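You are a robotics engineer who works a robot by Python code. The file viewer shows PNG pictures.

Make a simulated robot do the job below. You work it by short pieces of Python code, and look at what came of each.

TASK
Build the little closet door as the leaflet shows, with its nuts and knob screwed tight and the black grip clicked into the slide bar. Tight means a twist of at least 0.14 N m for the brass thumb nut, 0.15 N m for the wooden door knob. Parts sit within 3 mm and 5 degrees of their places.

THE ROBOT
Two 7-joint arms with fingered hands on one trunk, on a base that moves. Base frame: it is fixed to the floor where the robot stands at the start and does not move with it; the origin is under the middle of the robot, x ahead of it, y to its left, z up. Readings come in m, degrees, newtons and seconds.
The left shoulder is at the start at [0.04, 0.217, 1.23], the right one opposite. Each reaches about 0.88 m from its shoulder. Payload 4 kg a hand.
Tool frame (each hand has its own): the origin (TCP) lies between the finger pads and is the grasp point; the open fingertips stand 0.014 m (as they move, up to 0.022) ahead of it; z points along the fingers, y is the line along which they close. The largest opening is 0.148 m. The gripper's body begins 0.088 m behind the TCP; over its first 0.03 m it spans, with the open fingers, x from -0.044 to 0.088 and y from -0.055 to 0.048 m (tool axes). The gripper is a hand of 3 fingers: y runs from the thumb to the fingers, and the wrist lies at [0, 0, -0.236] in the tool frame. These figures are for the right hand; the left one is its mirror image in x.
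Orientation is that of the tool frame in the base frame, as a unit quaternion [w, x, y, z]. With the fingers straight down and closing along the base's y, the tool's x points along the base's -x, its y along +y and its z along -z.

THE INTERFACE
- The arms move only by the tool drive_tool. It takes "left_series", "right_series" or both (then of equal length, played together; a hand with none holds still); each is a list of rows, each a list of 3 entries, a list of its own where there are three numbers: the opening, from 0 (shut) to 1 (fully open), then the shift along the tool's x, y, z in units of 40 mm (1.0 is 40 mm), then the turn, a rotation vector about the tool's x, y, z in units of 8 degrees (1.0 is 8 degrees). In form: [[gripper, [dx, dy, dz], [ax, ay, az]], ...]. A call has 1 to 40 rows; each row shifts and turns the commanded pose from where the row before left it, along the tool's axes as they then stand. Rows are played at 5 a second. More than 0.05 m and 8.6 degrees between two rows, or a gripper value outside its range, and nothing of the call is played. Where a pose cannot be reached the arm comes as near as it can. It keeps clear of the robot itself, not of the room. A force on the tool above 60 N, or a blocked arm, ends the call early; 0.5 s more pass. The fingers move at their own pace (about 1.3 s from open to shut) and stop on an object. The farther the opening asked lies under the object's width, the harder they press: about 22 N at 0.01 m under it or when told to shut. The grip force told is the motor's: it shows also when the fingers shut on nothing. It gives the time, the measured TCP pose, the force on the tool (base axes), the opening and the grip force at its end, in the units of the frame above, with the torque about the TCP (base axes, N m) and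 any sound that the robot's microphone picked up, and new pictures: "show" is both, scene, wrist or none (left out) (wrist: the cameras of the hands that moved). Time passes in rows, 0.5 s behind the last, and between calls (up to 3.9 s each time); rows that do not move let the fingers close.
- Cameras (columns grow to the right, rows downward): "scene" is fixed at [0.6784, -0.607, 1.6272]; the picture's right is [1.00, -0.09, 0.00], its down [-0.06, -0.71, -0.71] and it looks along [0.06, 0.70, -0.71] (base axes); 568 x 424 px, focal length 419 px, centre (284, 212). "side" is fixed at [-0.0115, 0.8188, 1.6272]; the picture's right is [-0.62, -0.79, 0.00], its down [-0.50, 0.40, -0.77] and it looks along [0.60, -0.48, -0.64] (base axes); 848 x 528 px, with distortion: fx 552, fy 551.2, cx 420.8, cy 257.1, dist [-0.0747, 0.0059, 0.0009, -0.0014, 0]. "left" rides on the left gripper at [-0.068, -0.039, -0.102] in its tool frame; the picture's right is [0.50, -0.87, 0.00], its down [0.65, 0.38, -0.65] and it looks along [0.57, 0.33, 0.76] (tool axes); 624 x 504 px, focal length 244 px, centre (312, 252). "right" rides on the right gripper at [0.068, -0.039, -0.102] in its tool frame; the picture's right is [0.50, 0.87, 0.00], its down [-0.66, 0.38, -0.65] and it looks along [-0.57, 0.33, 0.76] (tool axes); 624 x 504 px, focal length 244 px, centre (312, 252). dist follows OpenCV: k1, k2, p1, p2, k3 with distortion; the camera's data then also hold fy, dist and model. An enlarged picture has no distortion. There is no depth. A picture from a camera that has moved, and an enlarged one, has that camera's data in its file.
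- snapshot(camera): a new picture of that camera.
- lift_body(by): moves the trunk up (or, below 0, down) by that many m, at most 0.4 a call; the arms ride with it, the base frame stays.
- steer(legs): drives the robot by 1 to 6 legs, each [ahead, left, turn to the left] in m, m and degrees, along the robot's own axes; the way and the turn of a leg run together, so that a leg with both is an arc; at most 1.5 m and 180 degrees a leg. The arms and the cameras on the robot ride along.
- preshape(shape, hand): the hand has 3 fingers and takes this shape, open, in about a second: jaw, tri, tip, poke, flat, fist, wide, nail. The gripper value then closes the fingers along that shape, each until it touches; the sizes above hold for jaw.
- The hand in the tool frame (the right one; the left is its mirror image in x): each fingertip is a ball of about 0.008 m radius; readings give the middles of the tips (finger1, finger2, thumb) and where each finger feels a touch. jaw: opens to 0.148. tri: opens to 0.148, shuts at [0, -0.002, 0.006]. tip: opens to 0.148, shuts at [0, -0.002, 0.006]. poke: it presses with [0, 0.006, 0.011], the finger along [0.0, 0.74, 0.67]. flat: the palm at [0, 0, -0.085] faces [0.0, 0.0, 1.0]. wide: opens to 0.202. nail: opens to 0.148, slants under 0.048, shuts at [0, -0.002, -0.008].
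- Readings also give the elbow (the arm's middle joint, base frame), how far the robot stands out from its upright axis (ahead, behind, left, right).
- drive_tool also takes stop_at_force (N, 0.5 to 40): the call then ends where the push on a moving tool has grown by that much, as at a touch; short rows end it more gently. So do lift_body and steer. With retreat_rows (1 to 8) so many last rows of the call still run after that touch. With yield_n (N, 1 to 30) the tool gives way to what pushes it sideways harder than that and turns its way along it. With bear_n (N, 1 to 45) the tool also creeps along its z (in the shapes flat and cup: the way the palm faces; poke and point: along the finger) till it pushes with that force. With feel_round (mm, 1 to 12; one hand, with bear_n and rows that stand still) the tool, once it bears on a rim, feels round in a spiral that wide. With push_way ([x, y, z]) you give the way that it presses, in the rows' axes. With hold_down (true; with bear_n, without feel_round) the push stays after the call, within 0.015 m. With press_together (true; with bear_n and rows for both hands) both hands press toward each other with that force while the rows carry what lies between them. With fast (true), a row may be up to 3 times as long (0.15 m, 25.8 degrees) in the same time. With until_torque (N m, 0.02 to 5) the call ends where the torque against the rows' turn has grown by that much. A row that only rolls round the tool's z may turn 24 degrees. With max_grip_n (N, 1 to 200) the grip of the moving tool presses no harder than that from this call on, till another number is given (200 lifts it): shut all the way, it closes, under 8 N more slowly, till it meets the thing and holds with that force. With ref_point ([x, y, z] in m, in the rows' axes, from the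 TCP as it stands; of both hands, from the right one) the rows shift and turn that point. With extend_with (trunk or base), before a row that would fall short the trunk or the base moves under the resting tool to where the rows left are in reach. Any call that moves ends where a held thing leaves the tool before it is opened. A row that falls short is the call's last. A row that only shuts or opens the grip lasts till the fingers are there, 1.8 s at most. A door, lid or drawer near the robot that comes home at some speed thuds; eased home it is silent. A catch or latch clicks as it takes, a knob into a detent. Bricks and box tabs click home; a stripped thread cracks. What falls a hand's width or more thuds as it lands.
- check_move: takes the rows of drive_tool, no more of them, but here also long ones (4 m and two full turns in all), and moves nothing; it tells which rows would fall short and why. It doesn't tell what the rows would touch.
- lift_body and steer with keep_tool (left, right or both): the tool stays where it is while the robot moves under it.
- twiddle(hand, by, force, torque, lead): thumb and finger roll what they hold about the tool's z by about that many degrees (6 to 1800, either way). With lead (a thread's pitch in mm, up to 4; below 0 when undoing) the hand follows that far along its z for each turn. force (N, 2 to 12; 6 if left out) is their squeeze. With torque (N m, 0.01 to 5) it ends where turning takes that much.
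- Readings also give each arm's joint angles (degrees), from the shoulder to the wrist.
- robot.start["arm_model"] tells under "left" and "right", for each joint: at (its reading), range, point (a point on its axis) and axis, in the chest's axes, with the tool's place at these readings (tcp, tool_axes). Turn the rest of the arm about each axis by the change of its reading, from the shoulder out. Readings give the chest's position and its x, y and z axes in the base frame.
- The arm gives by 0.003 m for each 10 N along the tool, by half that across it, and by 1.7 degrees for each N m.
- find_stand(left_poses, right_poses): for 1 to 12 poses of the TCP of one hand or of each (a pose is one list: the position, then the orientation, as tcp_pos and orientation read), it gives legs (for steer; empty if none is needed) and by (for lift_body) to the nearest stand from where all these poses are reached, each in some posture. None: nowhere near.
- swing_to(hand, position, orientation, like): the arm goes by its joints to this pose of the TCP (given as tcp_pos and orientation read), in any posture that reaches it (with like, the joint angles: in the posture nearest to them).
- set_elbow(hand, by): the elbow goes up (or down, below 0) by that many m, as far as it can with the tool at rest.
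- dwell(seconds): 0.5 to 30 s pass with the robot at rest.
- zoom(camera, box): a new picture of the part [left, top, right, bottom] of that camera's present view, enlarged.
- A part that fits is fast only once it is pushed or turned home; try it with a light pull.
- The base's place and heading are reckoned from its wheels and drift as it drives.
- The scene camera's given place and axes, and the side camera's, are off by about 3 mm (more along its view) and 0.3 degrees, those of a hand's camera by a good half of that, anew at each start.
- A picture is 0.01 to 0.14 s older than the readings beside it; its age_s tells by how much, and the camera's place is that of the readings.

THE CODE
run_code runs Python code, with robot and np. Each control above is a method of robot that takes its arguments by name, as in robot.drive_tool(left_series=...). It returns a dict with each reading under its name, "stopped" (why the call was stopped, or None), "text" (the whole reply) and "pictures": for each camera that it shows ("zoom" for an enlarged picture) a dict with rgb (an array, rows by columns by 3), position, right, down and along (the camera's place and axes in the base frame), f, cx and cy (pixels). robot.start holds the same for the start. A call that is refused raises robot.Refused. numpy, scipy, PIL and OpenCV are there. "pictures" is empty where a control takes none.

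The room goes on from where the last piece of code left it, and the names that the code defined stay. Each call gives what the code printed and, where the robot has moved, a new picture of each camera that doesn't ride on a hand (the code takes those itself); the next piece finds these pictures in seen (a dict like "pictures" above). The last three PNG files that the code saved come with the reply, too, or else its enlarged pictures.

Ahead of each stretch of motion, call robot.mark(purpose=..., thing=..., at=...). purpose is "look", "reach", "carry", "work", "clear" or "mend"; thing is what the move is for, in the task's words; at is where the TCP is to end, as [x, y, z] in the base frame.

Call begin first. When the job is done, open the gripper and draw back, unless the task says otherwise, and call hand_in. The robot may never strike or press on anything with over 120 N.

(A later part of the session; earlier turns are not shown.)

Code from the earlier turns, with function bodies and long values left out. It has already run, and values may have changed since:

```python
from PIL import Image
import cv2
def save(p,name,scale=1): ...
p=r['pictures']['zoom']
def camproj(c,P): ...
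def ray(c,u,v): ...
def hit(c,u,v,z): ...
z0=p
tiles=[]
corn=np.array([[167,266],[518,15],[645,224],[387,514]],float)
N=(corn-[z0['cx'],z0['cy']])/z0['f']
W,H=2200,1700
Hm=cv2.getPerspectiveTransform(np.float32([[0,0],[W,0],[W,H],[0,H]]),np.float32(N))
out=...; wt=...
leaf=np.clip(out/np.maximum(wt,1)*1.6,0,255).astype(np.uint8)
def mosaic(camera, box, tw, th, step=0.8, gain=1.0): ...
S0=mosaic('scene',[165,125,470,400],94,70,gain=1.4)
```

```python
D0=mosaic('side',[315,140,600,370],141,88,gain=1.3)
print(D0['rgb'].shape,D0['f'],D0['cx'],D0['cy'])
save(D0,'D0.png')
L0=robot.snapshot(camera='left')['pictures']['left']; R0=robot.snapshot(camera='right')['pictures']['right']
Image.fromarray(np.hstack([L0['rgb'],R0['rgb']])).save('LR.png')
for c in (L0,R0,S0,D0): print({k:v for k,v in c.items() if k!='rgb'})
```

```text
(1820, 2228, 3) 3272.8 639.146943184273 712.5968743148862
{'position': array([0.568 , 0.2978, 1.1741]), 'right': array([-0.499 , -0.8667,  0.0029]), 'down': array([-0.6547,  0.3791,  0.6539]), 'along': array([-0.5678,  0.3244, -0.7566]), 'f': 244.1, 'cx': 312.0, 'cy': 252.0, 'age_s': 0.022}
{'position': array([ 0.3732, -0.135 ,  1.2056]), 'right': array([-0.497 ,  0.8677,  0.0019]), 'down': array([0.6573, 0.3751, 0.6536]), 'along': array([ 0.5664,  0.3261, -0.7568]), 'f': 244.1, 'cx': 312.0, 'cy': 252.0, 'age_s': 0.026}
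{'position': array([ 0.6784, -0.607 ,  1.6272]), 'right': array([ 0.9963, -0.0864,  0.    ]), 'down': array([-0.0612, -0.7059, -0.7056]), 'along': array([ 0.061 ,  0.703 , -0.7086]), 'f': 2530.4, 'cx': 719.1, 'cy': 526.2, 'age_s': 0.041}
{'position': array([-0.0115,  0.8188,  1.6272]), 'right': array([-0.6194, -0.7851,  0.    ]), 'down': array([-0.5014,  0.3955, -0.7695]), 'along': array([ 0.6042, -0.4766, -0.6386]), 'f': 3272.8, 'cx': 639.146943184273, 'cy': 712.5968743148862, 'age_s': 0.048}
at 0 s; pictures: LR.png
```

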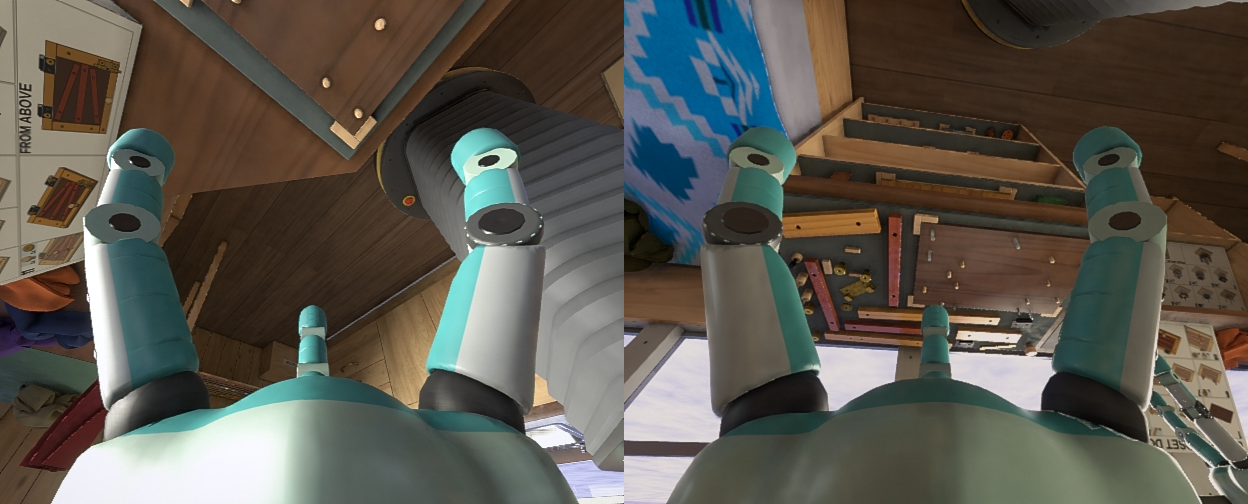

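View /workdir/runs/start0/D0.png

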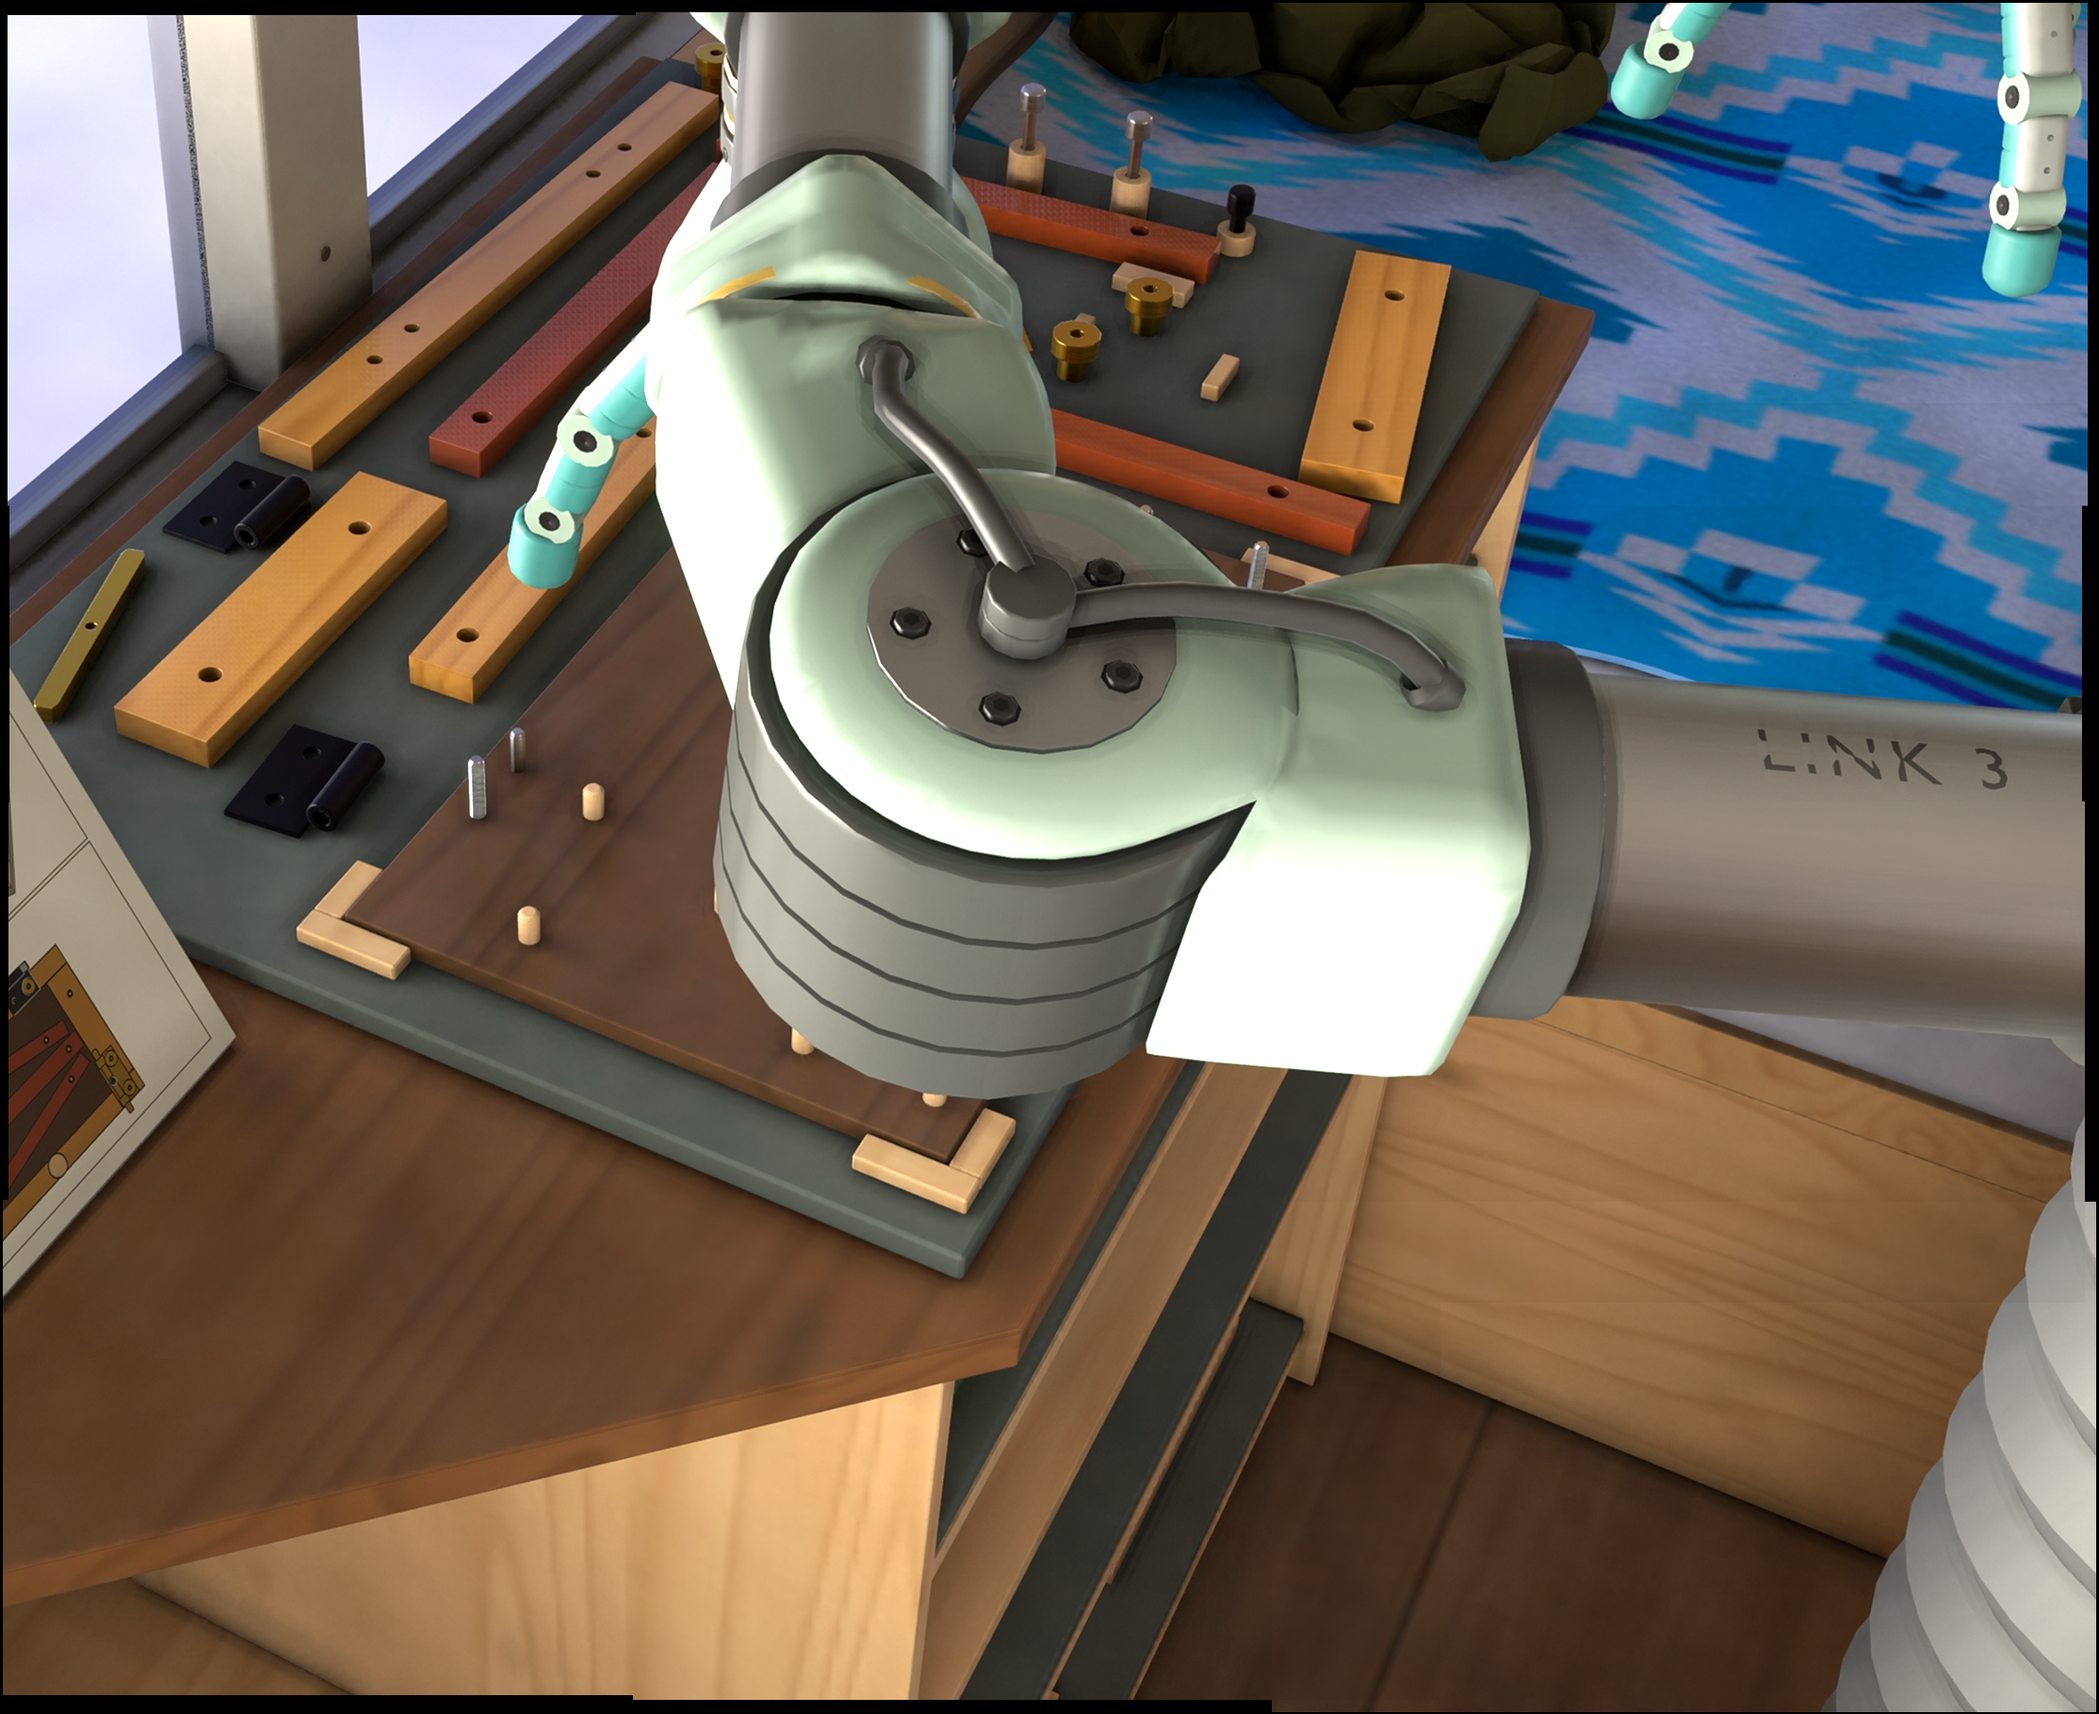

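```python
R0m=mosaic('right',[160,195,470,360],104,84,gain=1.2)
print(R0m['rgb'].shape,R0m['f'],R0m['cx'],R0m['cy'])
save(R0m,'R0.png')
```

```text
(1308, 2118, 3) 1464.4 912.0000000000001 342.0
at 0 s; pictures: none, as the robot has not moved
```

View /workdir/runs/start0/R0.png

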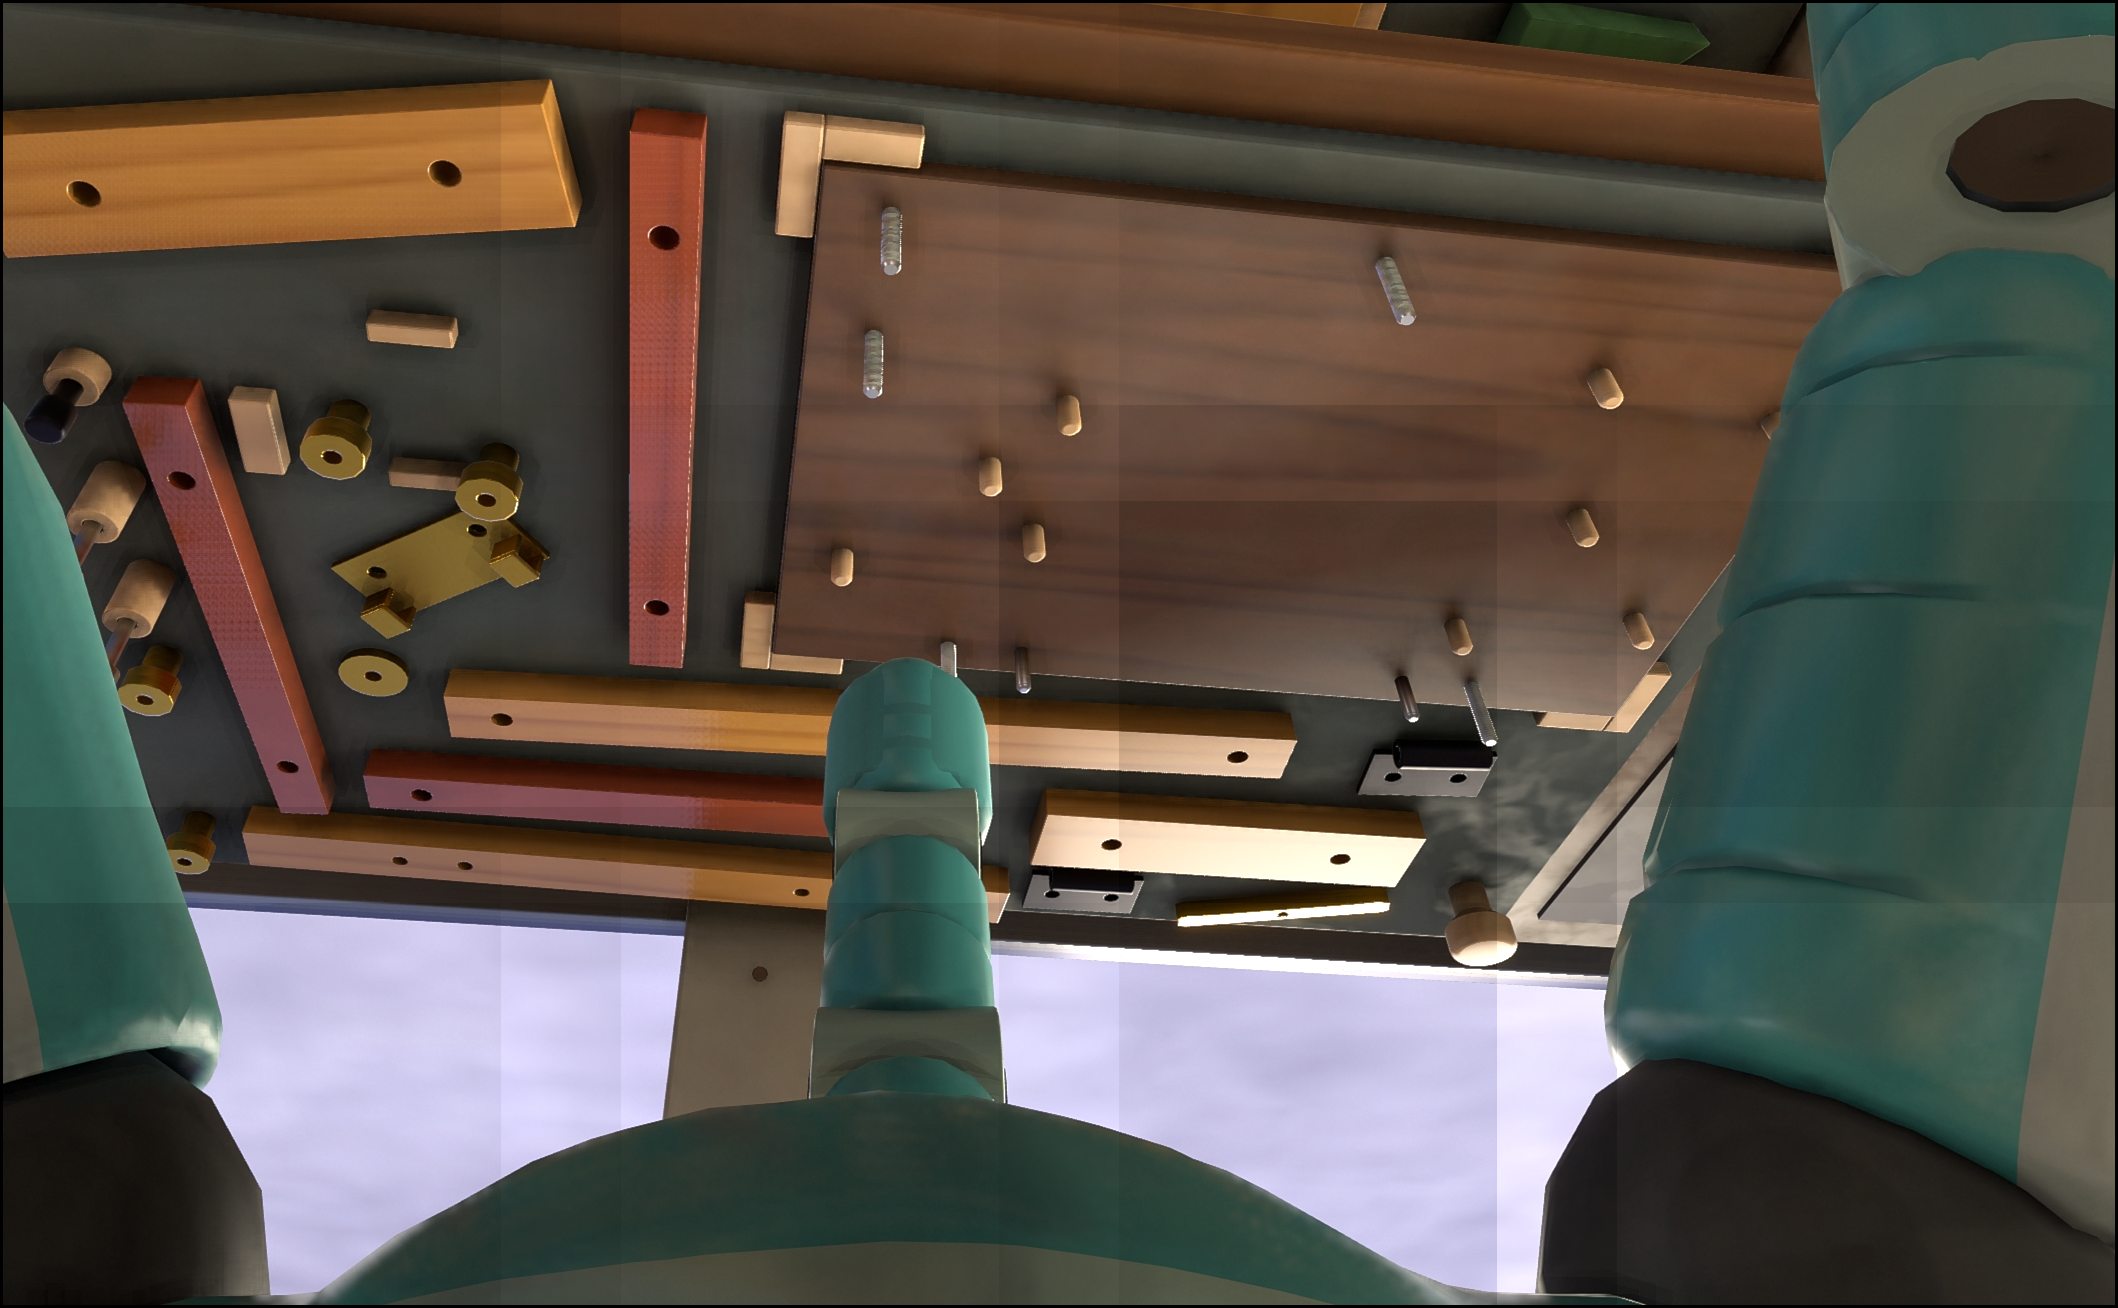

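```python
from scipy import ndimage as ndi
from scipy.optimize import least_squares
from scipy.spatial.transform import Rotation as Rot
from PIL import ImageDraw
np.set_printoptions(precision=4,suppress=True,linewidth=160)
def holefit(c,u,v,rad=20,show=None):
    # radial edge search + ellipse fit; returns centre (pixel-centre coords +0.5), axes
    g=c['rgb'].astype(np.float32); g=g[...,0]*0.6+g[...,1]*0.4
    ctr=np.array([u,v],float)
    for it in range(3):
        th=np.linspace(0,2*np.pi,72,endpoint=False); rr=np.arange(2,rad,0.25)
        X=ctr[0]+np.cos(th)[:,None]*rr; Y=ctr[1]+np.sin(th)[:,None]*rr
        V=ndi.map_coordinates(g,[Y,X],order=1)
        outer=np.median(V[:,-8:]); 
        Vc=np.minimum(V,outer)
        G=ndi.gaussian_filter1d(Vc,3,axis=1,order=1)
        k=G.argmax(1); pts=np.stack([X[np.arange(72),k],Y[np.arange(72),k]],1).astype(np.float32)
        keep=np.ones(72,bool)
        for j in range(4):
            (ex,ey),(a,b),an=cv2.fitEllipse(pts[keep])
            an_=np.radians(an); d=pts-[ex,ey]
            q=np.stack([d@[np.cos(an_),np.sin(an_)]/(a/2),d@[-np.sin(an_),np.cos(an_)]/(b/2)],1)
            res=(np.linalg.norm(q,axis=1)-1)*(a+b)/4
            keep=np.abs(res)<max(0.5,np.percentile(np.abs(res),75))
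        ctr=np.array([ex,ey])
    return ctr+0.5,(a,b),float(np.std(res[keep]))
k=2228/2125
obs0={
'sA1':dict(S=(772,369),D=(472,643),R=(1237,756)),'sA2':dict(S=(958,585),D=(652,438)),'sA3':dict(S=(1181,844),R=(501,719)),
'sB1':dict(S=(1205,474),D=(379,364)),'sB2':dict(S=(1243,517),D=(416,332),R=(801,892)),'sB3':dict(S=(1469,775),D=(600,176),R=(465,866)),'sB4':dict(S=(1516,829),D=(632,148),R=(400,860)),
'r11':dict(S=(841,237),D=(212,683),R=(1340,859)),'r12':dict(S=(958,370),D=(363,534),R=(1111,844)),
'r21':dict(S=(528,1135),D=(1380,431),R=(444,172)),'r22':dict(S=(723,1367),D=(1411,299),R=(83,193)),
'bM1':dict(S=(1062,499),D=(487,423)),'bM2':dict(S=(1373,856),R=(421,795)),
'b11':dict(S=(495,980),D=(1293,497),R=(663,237)),'b12':dict(S=(915,804),R=(656,607)),
'b21':dict(S=(1037,1200),D=(1153,233),R=(181,480)),'b22':dict(S=(1432,979),R=(287,766)),
'n1':dict(S=(851,966),D=(1090,337),R=(486,499)),'n2':dict(S=(885,1089),D=(1165,292),R=(331,457)),'n3':dict(S=(1395,1123),R=(145,699)),'n4':dict(S=(1689,1002),R=(184,861)),
'w':dict(S=(1239,973),R=(373,676)),'p1':dict(S=(953,975),R=(477,530)),'p2':dict(S=(1078,1026),R=(377,572)),
}
cams={'S':S0,'D':D0,'R':R0m}
fit0={}
for n,o in obs0.items():
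    fit0[n]={}
    for cn,(u,v) in o.items():
        if cn=='D': u,v=u*k,v*k
        c,ab,s=holefit(cams[cn],u,v,rad=22 if n[0] in 'rb' or n[:2]=='sA' else 16)
        fit0[n][cn]=c
        if s>0.35 or np.hypot(c[0]-u,c[1]-v)>2: print('?',n,cn,c,(u,v),ab,s)
def tri(obs):
    A=np.zeros((3,3)); b=np.zeros(3)
    for c,(u,v) in obs:
        d=ray(c,u,v); M=np.eye(3)-np.outer(d,d); A+=M; b+=M@c['position']
    P=np.linalg.solve(A,b)
    res=[np.linalg.norm(np.cross(P-c['position'],ray(c,u,v)))*1000 for c,(u,v) in obs]
    return P,np.round(res,2)
for n,o in fit0.items():
    print(n,*tri([(cams[cn],uv) for cn,uv in o.items()]))
```

```text
? r21 R [445.6895 173.7257] (444, 172) (24.214021682739258, 32.915164947509766) 0.18862010130903473
? r22 R [ 85.727  194.1137] (83, 193) (21.23563003540039, 33.81404113769531) 0.3313338507283708
? b11 R [664.7714 238.1769] (663, 237) (23.713218688964844, 30.401611328125) 0.20527999614648013
sA1 [0.7795 0.2635 0.8458] [3.04 0.4  3.04]
sA2 [0.8435 0.1216 0.8474] [0.61 0.61]
sA3 [ 0.9078 -0.0239  0.8474] [1.8 1.8]
sB1 [0.9635 0.1807 0.8468] [0.25 0.25]
sB2 [0.9747 0.1512 0.8456] [2.03 0.65 2.42]
sB3 [1.0303 0.0014 0.8459] [1.45 0.93 2.02]
sB4 [ 1.0407 -0.0266  0.846 ] [1.32 1.   1.93]
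r11 [0.8231 0.3585 0.8453] [3.1  0.31 3.07]
r12 [0.8654 0.2569 0.8455] [2.67 0.36 2.81]
r21 [ 0.6526 -0.1302  0.8477] [1.72 0.83 1.91]
r22 [ 0.713  -0.2213  0.8476] [1.07 0.44 1.29]
bM1 [0.8972 0.1697 0.8471] [0.46 0.46]
bM2 [ 0.9802 -0.0356  0.847 ] [1.59 1.59]
b11 [ 0.6427 -0.0644  0.8474] [2.13 0.92 2.3 ]
b12 [0.8081 0.0035 0.8478] [2.11 2.11]
b21 [ 0.8259 -0.1701  0.8471] [1.25 0.59 1.67]
b22 [ 0.987  -0.0928  0.847 ] [1.39 1.39]
n1 [ 0.7737 -0.0743  0.8551] [1.74 0.63 2.09]
n2 [ 0.779  -0.1271  0.8552] [1.5  0.68 1.94]
n3 [ 0.9537 -0.1556  0.8552] [1.28 1.28]
n4 [ 1.074  -0.1153  0.8547] [1.13 1.13]
w [ 0.9193 -0.0777  0.8376] [1.59 1.59]
p1 [ 0.8123 -0.0695  0.8371] [1.8 1.8]
p2 [ 0.8549 -0.0951  0.8368] [1.63 1.63]
at 0 s; pictures: none, as the robot has not moved
```

```python
def camR(c): 
    M=np.stack([c['right'],c['down'],c['along']],1); U,_,Vt=np.linalg.svd(M); return U@Vt
def adj(c,x):
    d=dict(c); M=Rot.from_rotvec(x[3:6]).as_matrix()@camR(c)
    d['position']=np.array(c['position'])+x[:3]; d['right'],d['down'],d['along']=M.T
    return d
names=list(fit0)
P0=np.array([tri([(cams[cn],uv) for cn,uv in fit0[n].items()])[0] for n in names])
boards=[i for i,n in enumerate(names) if n[0] in 'srb']
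def resid(x):
    cs={cn:adj(cams[cn],x[6*i:6*i+6]) for i,cn in enumerate('SDR')}
    P=x[19:].reshape(-1,3); r=[]
    for i,n in enumerate(names):
        for cn,uv in fit0[n].items(): r+=list((camproj(cs[cn],P[i])[0]-uv)/0.4)
    r+=list((P[boards,2]-x[18])/0.0001)
    for i,s in enumerate((1,1,0.55)):
        r+=list(x[6*i:6*i+3]/(0.003*s))+list(x[6*i+3:6*i+6]/(np.radians(0.3)*s))
    return np.array(r)
sol=least_squares(resid,np.r_[np.zeros(18),0.847,P0.ravel()],loss='soft_l1')
x=sol.x; print(x[:18].reshape(3,6)*[1000,1000,1000,57.3,57.3,57.3],x[18], np.sqrt(np.mean(sol.fun**2)),np.abs(sol.fun).max())
corr={'S':x[:6],'D':x[6:12],'R':x[12:18]}
Pm={n:x[19:].reshape(-1,3)[i] for i,n in enumerate(names)}
for a,b in [('sA1','sA2'),('sA2','sA3'),('sB1','sB2'),('sB2','sB3'),('sB3','sB4'),('r11','r12'),('r21','r22'),('bM1','bM2'),('b11','b12'),('b21','b22'),('p1','p2')]:
    d=Pm[b]-Pm[a]; print(a,b,round(np.linalg.norm(d)*1000,2),round(np.degrees(np.arctan2(d[1],d[0])),2))
print(Pm['n1'],Pm['n4'],Pm['w'],Pm['p1'])
S0a=adj(S0,corr['S']); D0a=adj(D0,corr['D']); R0a=adj(R0m,corr['R'])
zb=x[18]
for n,uv in dict(matFL=(32,355),matFR=(663,1625),matBR=(1790,1043),matBL=(887,91)).items(): print(n,hit(S0a,*uv,zb-0.012))
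for n,uv in dict(tFR=(610,1727),tBR=(1853,1066),tF=(40,480)).items(): print(n,hit(S0a,*uv,zb-0.020))
for n,uv in dict(bFL=(88,369),bFR=(380,923),bBR=(920,707),bBL=(562,226)).items(): print(n,hit(S0a,*uv,zb-0.012+0.008))
```

```text
[[ 0.5137 -2.3065 -0.1115 -0.1822 -0.2889  0.1709]
 [ 1.2539  0.2125 -2.1894  0.032  -0.0015  0.0297]
 [-0.5283  0.512   0.6058  0.0604  0.0418  0.0259]] 0.842453603005809 0.2595995660957713 0.9846639726822559
sA1 sA2 158.01 -65.51
sA2 sA3 157.84 -65.41
sB1 sB2 30.06 -69.4
sB2 sB3 160.52 -69.36
sB3 sB4 30.11 -69.33
r11 r12 110.25 -67.17
r21 r22 110.18 -56.42
bM1 bM2 220.61 -67.38
b11 b12 180.49 22.64
b21 b22 180.44 25.86
p1 p2 50.12 -31.1
[ 0.7771 -0.0745  0.8507] [ 1.0799 -0.1147  0.8505] [ 0.9244 -0.077   0.8326] [ 0.8168 -0.0688  0.8314]
matFL [0.4339 0.3158 0.8305]
matFR [ 0.6917 -0.2995  0.8305]
matBR [ 1.1211 -0.1222  0.8305]
matBL [0.8657 0.4958 0.8305]
tFR [ 0.6736 -0.3256  0.8225]
tBR [ 1.145  -0.1289  0.8225]
tF [0.4442 0.2381 0.8225]
bFL [0.4634 0.2946 0.8385]
bFR [ 0.6023 -0.0324  0.8385]
bBR [0.8216 0.0583 0.8385]
bBL [0.688  0.384  0.8385]
at 0 s; pictures: none, as the robot has not moved
```

```python
known=[('r11','r12',.110),('r21','r22',.110),('bM1','bM2',.220),('b11','b12',.180),('b21','b22',.180),('sB2','sB3',.160),('sB1','sB4',.220),('p1','p2',.050)]
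def resid2(x):
    P=x[19:].reshape(-1,3)
    return np.r_[resid(x),[(np.linalg.norm(P[names.index(a)]-P[names.index(b)])-L)/0.0001 for a,b,L in known]]
sol=least_squares(resid2,x,loss='soft_l1'); x=sol.x
print(x[:18].reshape(3,6)*[1000,1000,1000,57.3,57.3,57.3],x[18], np.sqrt(np.mean(sol.fun**2)),np.abs(sol.fun).max())
corr={'S':x[:6],'D':x[6:12],'R':x[12:18]}; zb=x[18]
Pm={n:x[19:].reshape(-1,3)[i] for i,n in enumerate(names)}
S0a=adj(S0,corr['S']); D0a=adj(D0,corr['D']); R0a=adj(R0m,corr['R'])
print(np.linalg.norm(Pm['sA1']-Pm['sA2']),np.linalg.norm(Pm['sA3']-Pm['sA2']))
pinsS=dict(dA1=(129,368),dR1a=(232,336),dR1b=(449,268),dB1a=(259,434),dBMa=(380,360),dB2a=(531,345),sH1=(585,283),pH1=(612,326),sK=(245,578),
 dB1b=(488,670),dBMb=(583,680),dB2b=(631,618),dR2b=(756,712),pH2=(775,544),sH2=(808,583),sR2=(506,798),sA3=(387,845))
def crop(c,u,v,w,h,s):
    M=np.array([[1/s,0,u-w/2+0.5/s-0.5],[0,1/s,v-h/2+0.5/s-0.5]])
    return cv2.warpAffine(c['rgb'],M,(int(w*s),int(h*s)),flags=cv2.INTER_CUBIC|cv2.WARP_INVERSE_MAP)
def sheet(ims,cols):
    h=max(i.shape[0] for i in ims); w=max(i.shape[1] for i in ims)
    rows=(len(ims)+cols-1)//cols; o=np.zeros((rows*h,cols*w,3),np.uint8)
    for k,i in enumerate(ims): o[k//cols*h:k//cols*h+i.shape[0],k%cols*w:k%cols*w+i.shape[1]]=i
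    return o
Image.fromarray(sheet([crop(S0,u,v,40,70,4) for u,v in pinsS.values()],9)).save('a.png')
```

```text
[[-0.1171 -0.7633 -0.678  -0.1905 -0.2768  0.1724]
 [ 2.3178 -2.0576 -3.1562  0.0272 -0.0074  0.0261]
 [-0.5473  0.8238  1.0042  0.054   0.0424  0.0198]] 0.8437834220421552 0.27687961225693347 1.0520726839096455
0.15759383764117757 0.1574214585426267
at 0 s; pictures: a.png
```

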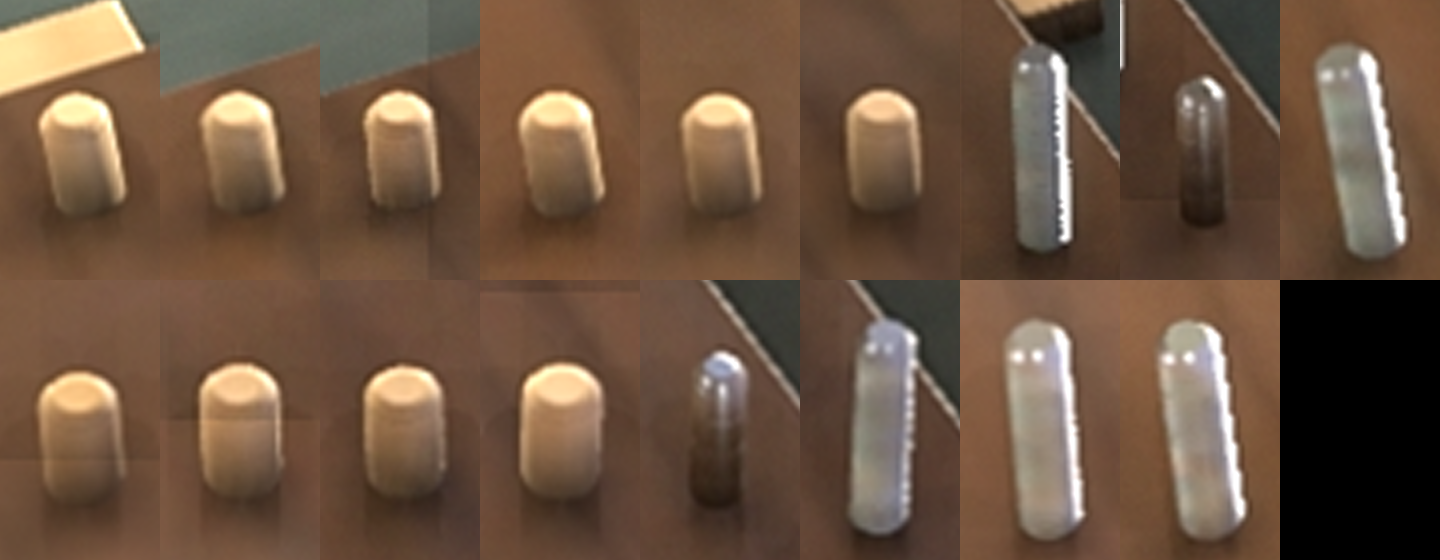

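```python
topc=dict(dA1=(77,112),dR1a=(77,109),dR1b=(80,108),dB1a=(77,109),dBMa=(78,112),dB2a=(83,107),sH1=(79,58),pH1=(81,86),sK=(66,59),dB1b=(79,111),dBMb=(80,103),dB2b=(83,105),dR2b=(82,103),pH2=(80,84),sH2=(88,55),sR2=(77,58),sA3=(71,59))
topS={n:(pinsS[n][0]-20+topc[n][0]/4,pinsS[n][1]-35+topc[n][1]/4) for n in topc}
topR=dict(sA3=(892,267),sR2=(873,390),sK=(1406,318),dB1b=(1071,429),dBMb=(992,489),dB2b=(1036,556),dR2b=(842,580),dB1a=(1612,402),dBMa=(1589,541),dB2a=(1462,650),dR1b=(1644,645),pH2=(1024,689),pH1=(1413,718),sH1=(1491,742))
for n in topR: print(n,*tri([(S0a,topS[n]),(R0a,topR[n])]))
def ortho(c,org,ang,z,ur,vr,s=2000):
    # picture: up = u (away), left = v
    eu=np.array([np.cos(ang),np.sin(ang),0]); ev=np.array([-np.sin(ang),np.cos(ang),0])
    W=int((vr[1]-vr[0])*s); H=int((ur[1]-ur[0])*s)
    vv,uu=np.meshgrid(vr[1]-(np.arange(W)+.5)/s,ur[1]-(np.arange(H)+.5)/s)
    P=np.array([org[0],org[1],z])+uu[...,None]*eu+vv[...,None]*ev
    q=camproj(c,P.reshape(-1,3)).reshape(H,W,2).astype(np.float32)-0.5
    return cv2.remap(c['rgb'],q[...,0],q[...,1],cv2.INTER_CUBIC)
```

```text
sA3 [ 0.6054 -0.0062  0.8655] [0.29 0.29]
sR2 [0.6514 0.0128 0.8656] [0.45 0.45]
sK [0.5448 0.1387 0.8662] [0.36 0.36]
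dB1b [0.6453 0.0854 0.8515] [0.19 0.19]
dBMb [0.6839 0.0781 0.8511] [0.35 0.35]
dB2b [0.7058 0.1106 0.8514] [0.21 0.21]
dR2b [0.7528 0.0551 0.8516] [0.3 0.3]
dB1a [0.5457 0.2351 0.8516] [0.26 0.26]
dBMa [0.5992 0.281  0.8514] [0.09 0.09]
dB2a [0.6697 0.2862 0.8518] [0.32 0.32]
dR1b [0.6319 0.3453 0.852 ] [0.15 0.15]
pH2 [0.7692 0.1458 0.8577] [0.36 0.36]
pH1 [0.7077 0.2934 0.8578] [0.36 0.36]
sH1 [0.6964 0.3215 0.8661] [0.01 0.01]
at 0 s; pictures: none, as the robot has not moved
```

```python
zt={'d':0.8515,'s':0.8658,'p':0.8577}
pinP={n:hit(S0a,*topS[n],zt[n[0]]) for n in topS}
d=pinP['dA1']-pinP['sA3']; d2=pinP['sH1']-pinP['sH2']; d3=pinP['dBMa']-pinP['dBMb']
print([np.degrees(np.arctan2(q[1],q[0]))-90 for q in (d,d2,d3)],[np.linalg.norm(q[:2]) for q in (d,d2,d3)])
ang=np.radians(22.65); org=(pinP['dBMa']+pinP['dBMb'])[:2]/2
eu=np.array([np.cos(ang),np.sin(ang),0]); ev=np.array([-np.sin(ang),np.cos(ang),0])
def toT(P): 
    P=np.array(P,float); q=P.copy(); q[...,:2]-=org
    return np.stack([q@eu,q@ev,P[...,2]],-1)
print(org)
for n in pinP: print(n,toT(pinP[n])*1000)
for n in Pm: print(n,toT(Pm[n])*1000)
print('robot',toT([0,0,0]))
o=ortho(S0a,org,ang,zb-0.012,(-0.2,0.4),(-0.53,0.25),2000)
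im=Image.fromarray(o); dr=ImageDraw.Draw(im)
for u in np.arange(-0.2,0.41,0.1):
    y=(0.4-u)*2000; dr.line([0,y,25,y],fill='yellow'); dr.text((28,y-5),'%.1f'%u,fill='yellow')
for v in np.arange(-0.5,0.25,0.1):
    xx=(0.25-v)*2000; dr.line([xx,0,xx,25],fill='red'); dr.text((xx-8,28),'%.1f'%v,fill='red')
im.save('a.png')
```

```text
[np.float64(22.672191946427418), np.float64(22.62396934867519), np.float64(22.678405288791396)] [np.float64(0.31482280559037473), np.float64(0.22004069238796384), np.float64(0.21977046917153567)]
[0.6416 0.1796]
dA1 [-104.9222  157.3119  851.5   ]
dR1a [-54.991  157.5767 851.5   ]
dR1b [ 55.0815 157.4753 851.5   ]
dB1a [-67.0158  88.5154 851.5   ]
dBMa [ -0.0545 109.8852 851.5   ]
dB2a [ 67.2387  88.2674 851.5   ]
sH1 [105.3134 110.0832 865.8   ]
pH1 [105.0767  80.2072 857.7   ]
sK [-104.8381    0.375   865.8   ]
dB1b [-32.7211 -88.1615 851.5   ]
dBMb [   0.0545 -109.8852  851.5   ]
dB2b [ 32.7475 -88.2428 851.5   ]
dR2b [  54.9275 -157.3727  851.5   ]
pH2 [104.9926 -79.9355 857.7   ]
sH2 [ 105.2134 -109.9575  865.8   ]
sR2 [ -54.911  -157.3858  865.8   ]
sA3 [-104.8003 -157.5108  865.8   ]
sA1 [160.359   24.157  843.8136]
sA2 [ 165.4094 -133.3559  843.8109]
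sA3 [ 170.7622 -290.6863  843.7965]
sB1 [ 298.8897 -124.7878  843.7669]
sB2 [ 297.8156 -154.7306  843.7551]
sB3 [ 292.2118 -314.6562  843.7842]
sB4 [ 291.1742 -344.6722  843.7943]
r11 [236.7244  95.0219 843.7775]
r12 [237.0729 -14.9653 843.7687]
r21 [-107.0986 -291.6886  843.7936]
r22 [ -86.2528 -399.6639  843.732 ]
bM1 [ 233.3829 -109.4869  843.7788]
bM2 [ 233.2709 -329.4919  843.7858]
b11 [ -91.0906 -226.7208  843.788 ]
b12 [  88.9127 -226.7613  843.7722]
b21 [  37.9313 -395.3093  843.8063]
b22 [ 217.6412 -385.2448  843.7896]
n1 [  26.1978 -286.2607  851.9758]
n2 [  10.9083 -337.336   851.9301]
n3 [ 162.5544 -430.8218  851.9992]
n4 [ 289.4597 -439.5941  851.8503]
w [ 160.7913 -345.167   833.9121]
p1 [  64.9124 -296.2599  832.7591]
p2 [  94.4791 -336.5795  832.727 ]
robot [-0.6613  0.0813  0.    ]
at 0 s; pictures: a.png
```

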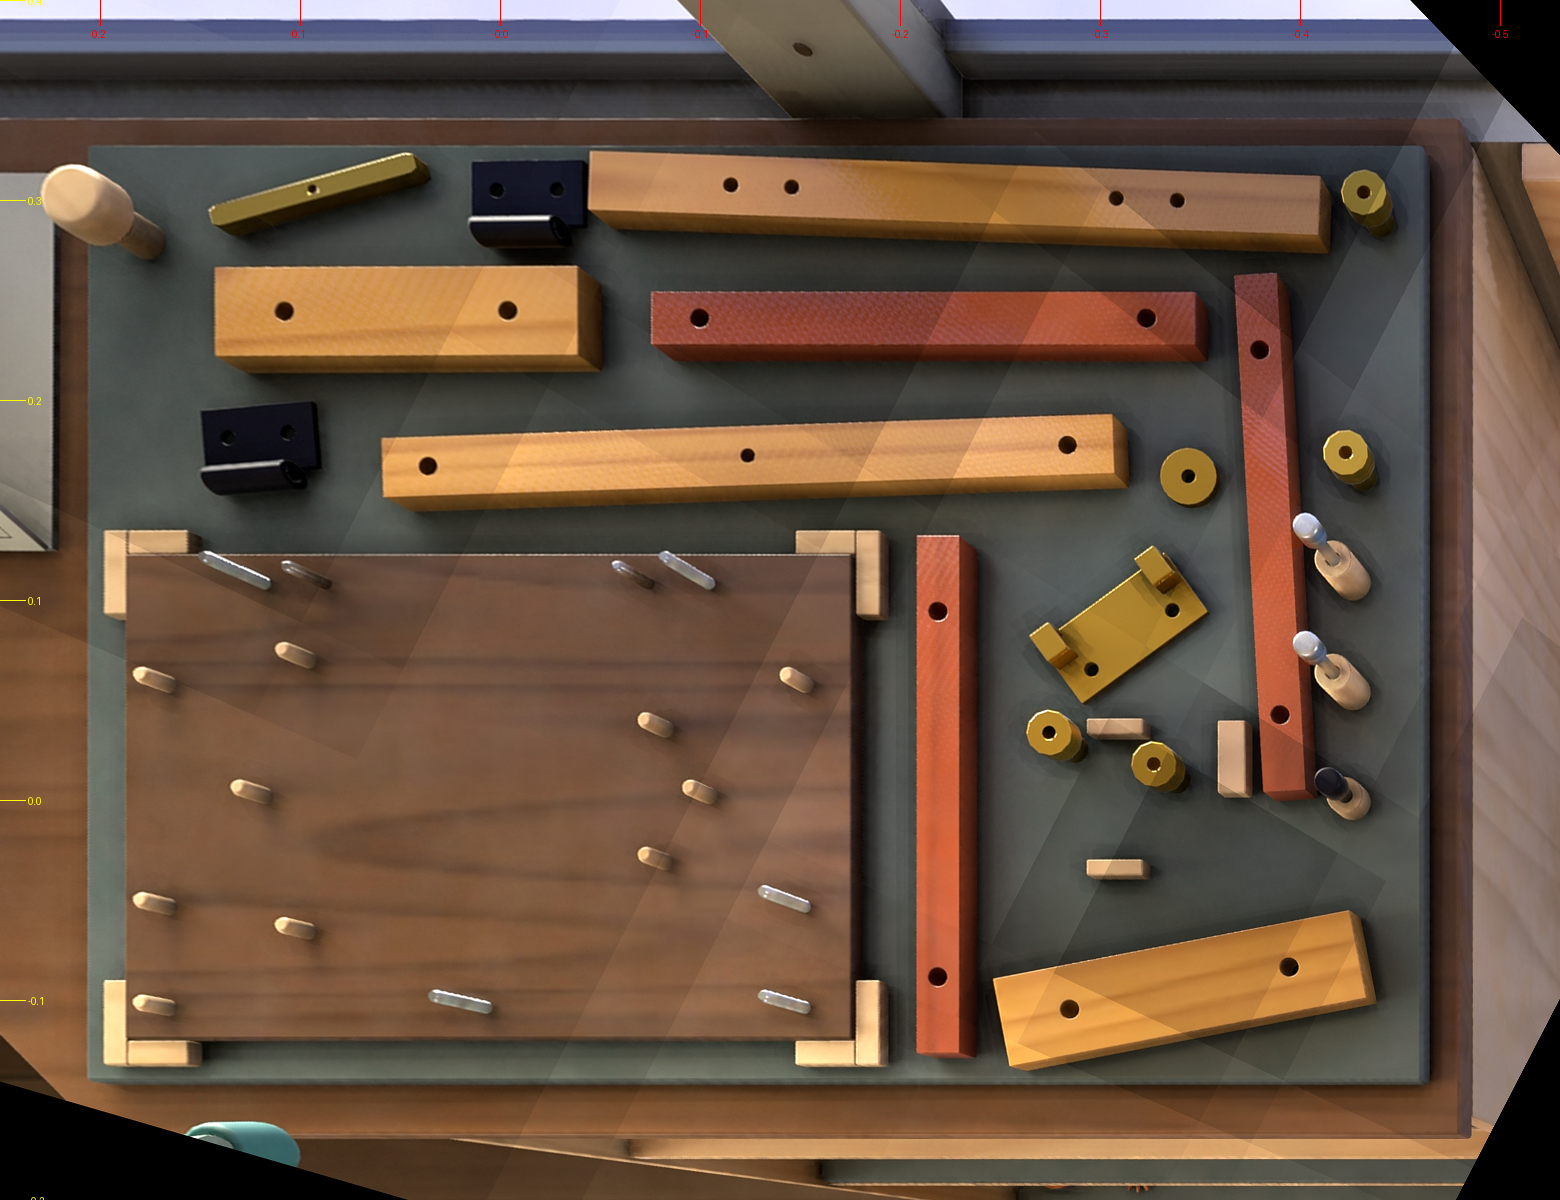

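```python
Sf=robot.zoom(camera='scene',box=[0,0,568,424])['pictures']['zoom']
Df=robot.zoom(camera='side',box=[0,0,848,528])['pictures']['zoom']
Rf=robot.zoom(camera='right',box=[0,0,624,504])['pictures']['zoom']
Lf=robot.zoom(camera='left',box=[0,0,624,504])['pictures']['zoom']
ims=[ortho(c,org,ang,0.0,(-1.3,0.3),(-1.0,1.0),400) for c in (Sf,Df,Rf,Lf)]
ims2=[]
for o in ims:
    im=Image.fromarray(np.clip(o*1.8,0,255).astype(np.uint8)); dr=ImageDraw.Draw(im)
    for u in np.arange(-1.2,0.31,0.2):
        y=(0.3-u)*400; dr.line([0,y,800,y],fill=(255,255,0),width=1); dr.text((8,y-10),'%.1f'%u,fill='yellow')
    for v in np.arange(-0.8,1,0.2):
        xx=(1-v)*400; dr.line([xx,0,xx,640],fill='red'); dr.text((xx+3,8),'%.1f'%v,fill='red')
    cx,cy=(1-0.0813)*400,(0.3+0.6613)*400; dr.ellipse([cx-110,cy-110,cx+110,cy+110],outline='cyan')
    ims2.append(np.array(im))
Image.fromarray(sheet(ims2,2)).save('a.png')
```

```text
at 0 s; pictures: a.png
```

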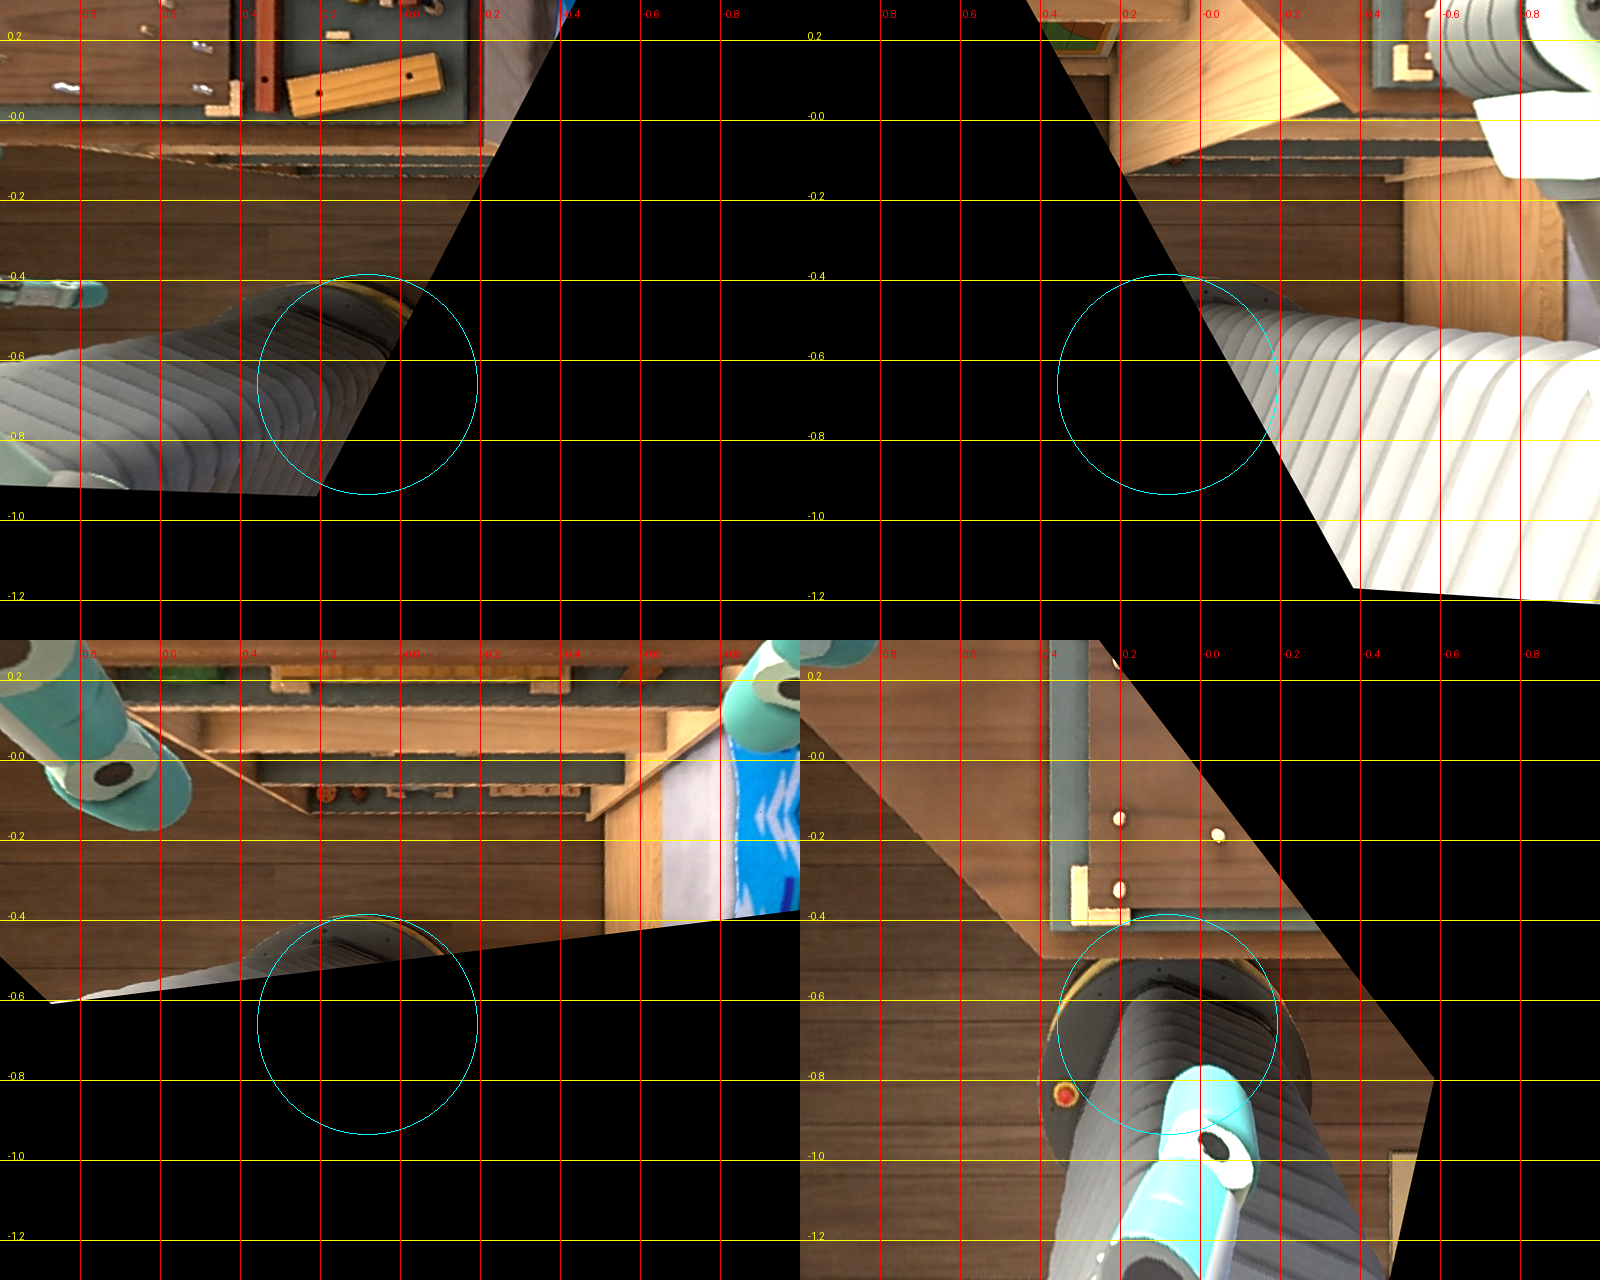

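```python
AM=robot.start['arm_model']
def fk(side,q,full=False):
    m=AM[side]; R=np.eye(3); t=np.zeros(3); pts=[]; axs=[]
    for i in range(7):
        a=np.array(m['axis'][i]); a=a/np.linalg.norm(a); p=np.array(m['point'][i])
        pts.append(R@p+t); axs.append(R@a)
        Ri=Rot.from_rotvec(a*np.radians(q[i]-m['at'][i])).as_matrix()
        t=R@(p-Ri@p)+t; R=R@Ri
    P=R@np.array(m['tcp'])+t; M=R@np.array(m['tool_axes']).T
    return (P,M,np.array(pts),np.array(axs)) if full else (P,M)
for s in ('left','right'):
    P,M,pts,axs=fk(s,robot.start[s+'_joint angles'],True)
    print(s,P,np.linalg.norm(pts[3]-pts[1]),np.linalg.norm(pts[5]-pts[3]),[round(float(np.degrees(np.arccos(axs[i]@axs[i+1]))),1) for i in range(6)])
    q=np.array(robot.start[s+'_joint angles']); 
    for e in (2,15,30,60,120,144):
        q[3]=e; P,M,pts,axs=fk(s,q,True); print(e,round(np.linalg.norm(pts[5]-pts[1]),3),end='; ')
    print()
save(Sf,'a.png',2.5); save(Df,'b.png',1.8)
```

```text
left [ 0.4903  0.3358 -0.1512] 0.36649896261035064 0.27942371127079696 [90.0, 90.0, 90.0, 90.0, 60.0, 60.0]
2 0.644; 15 0.646; 30 0.637; 60 0.589; 120 0.381; 144 0.269; 
right [ 0.4321 -0.0982 -0.1204] 0.3665150748990396 0.27945556010943334 [90.0, 90.0, 90.0, 90.0, 60.0, 60.0]
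2 0.644; 15 0.646; 30 0.637; 60 0.589; 120 0.381; 144 0.269;
at 0 s; pictures: a.png, b.png
```

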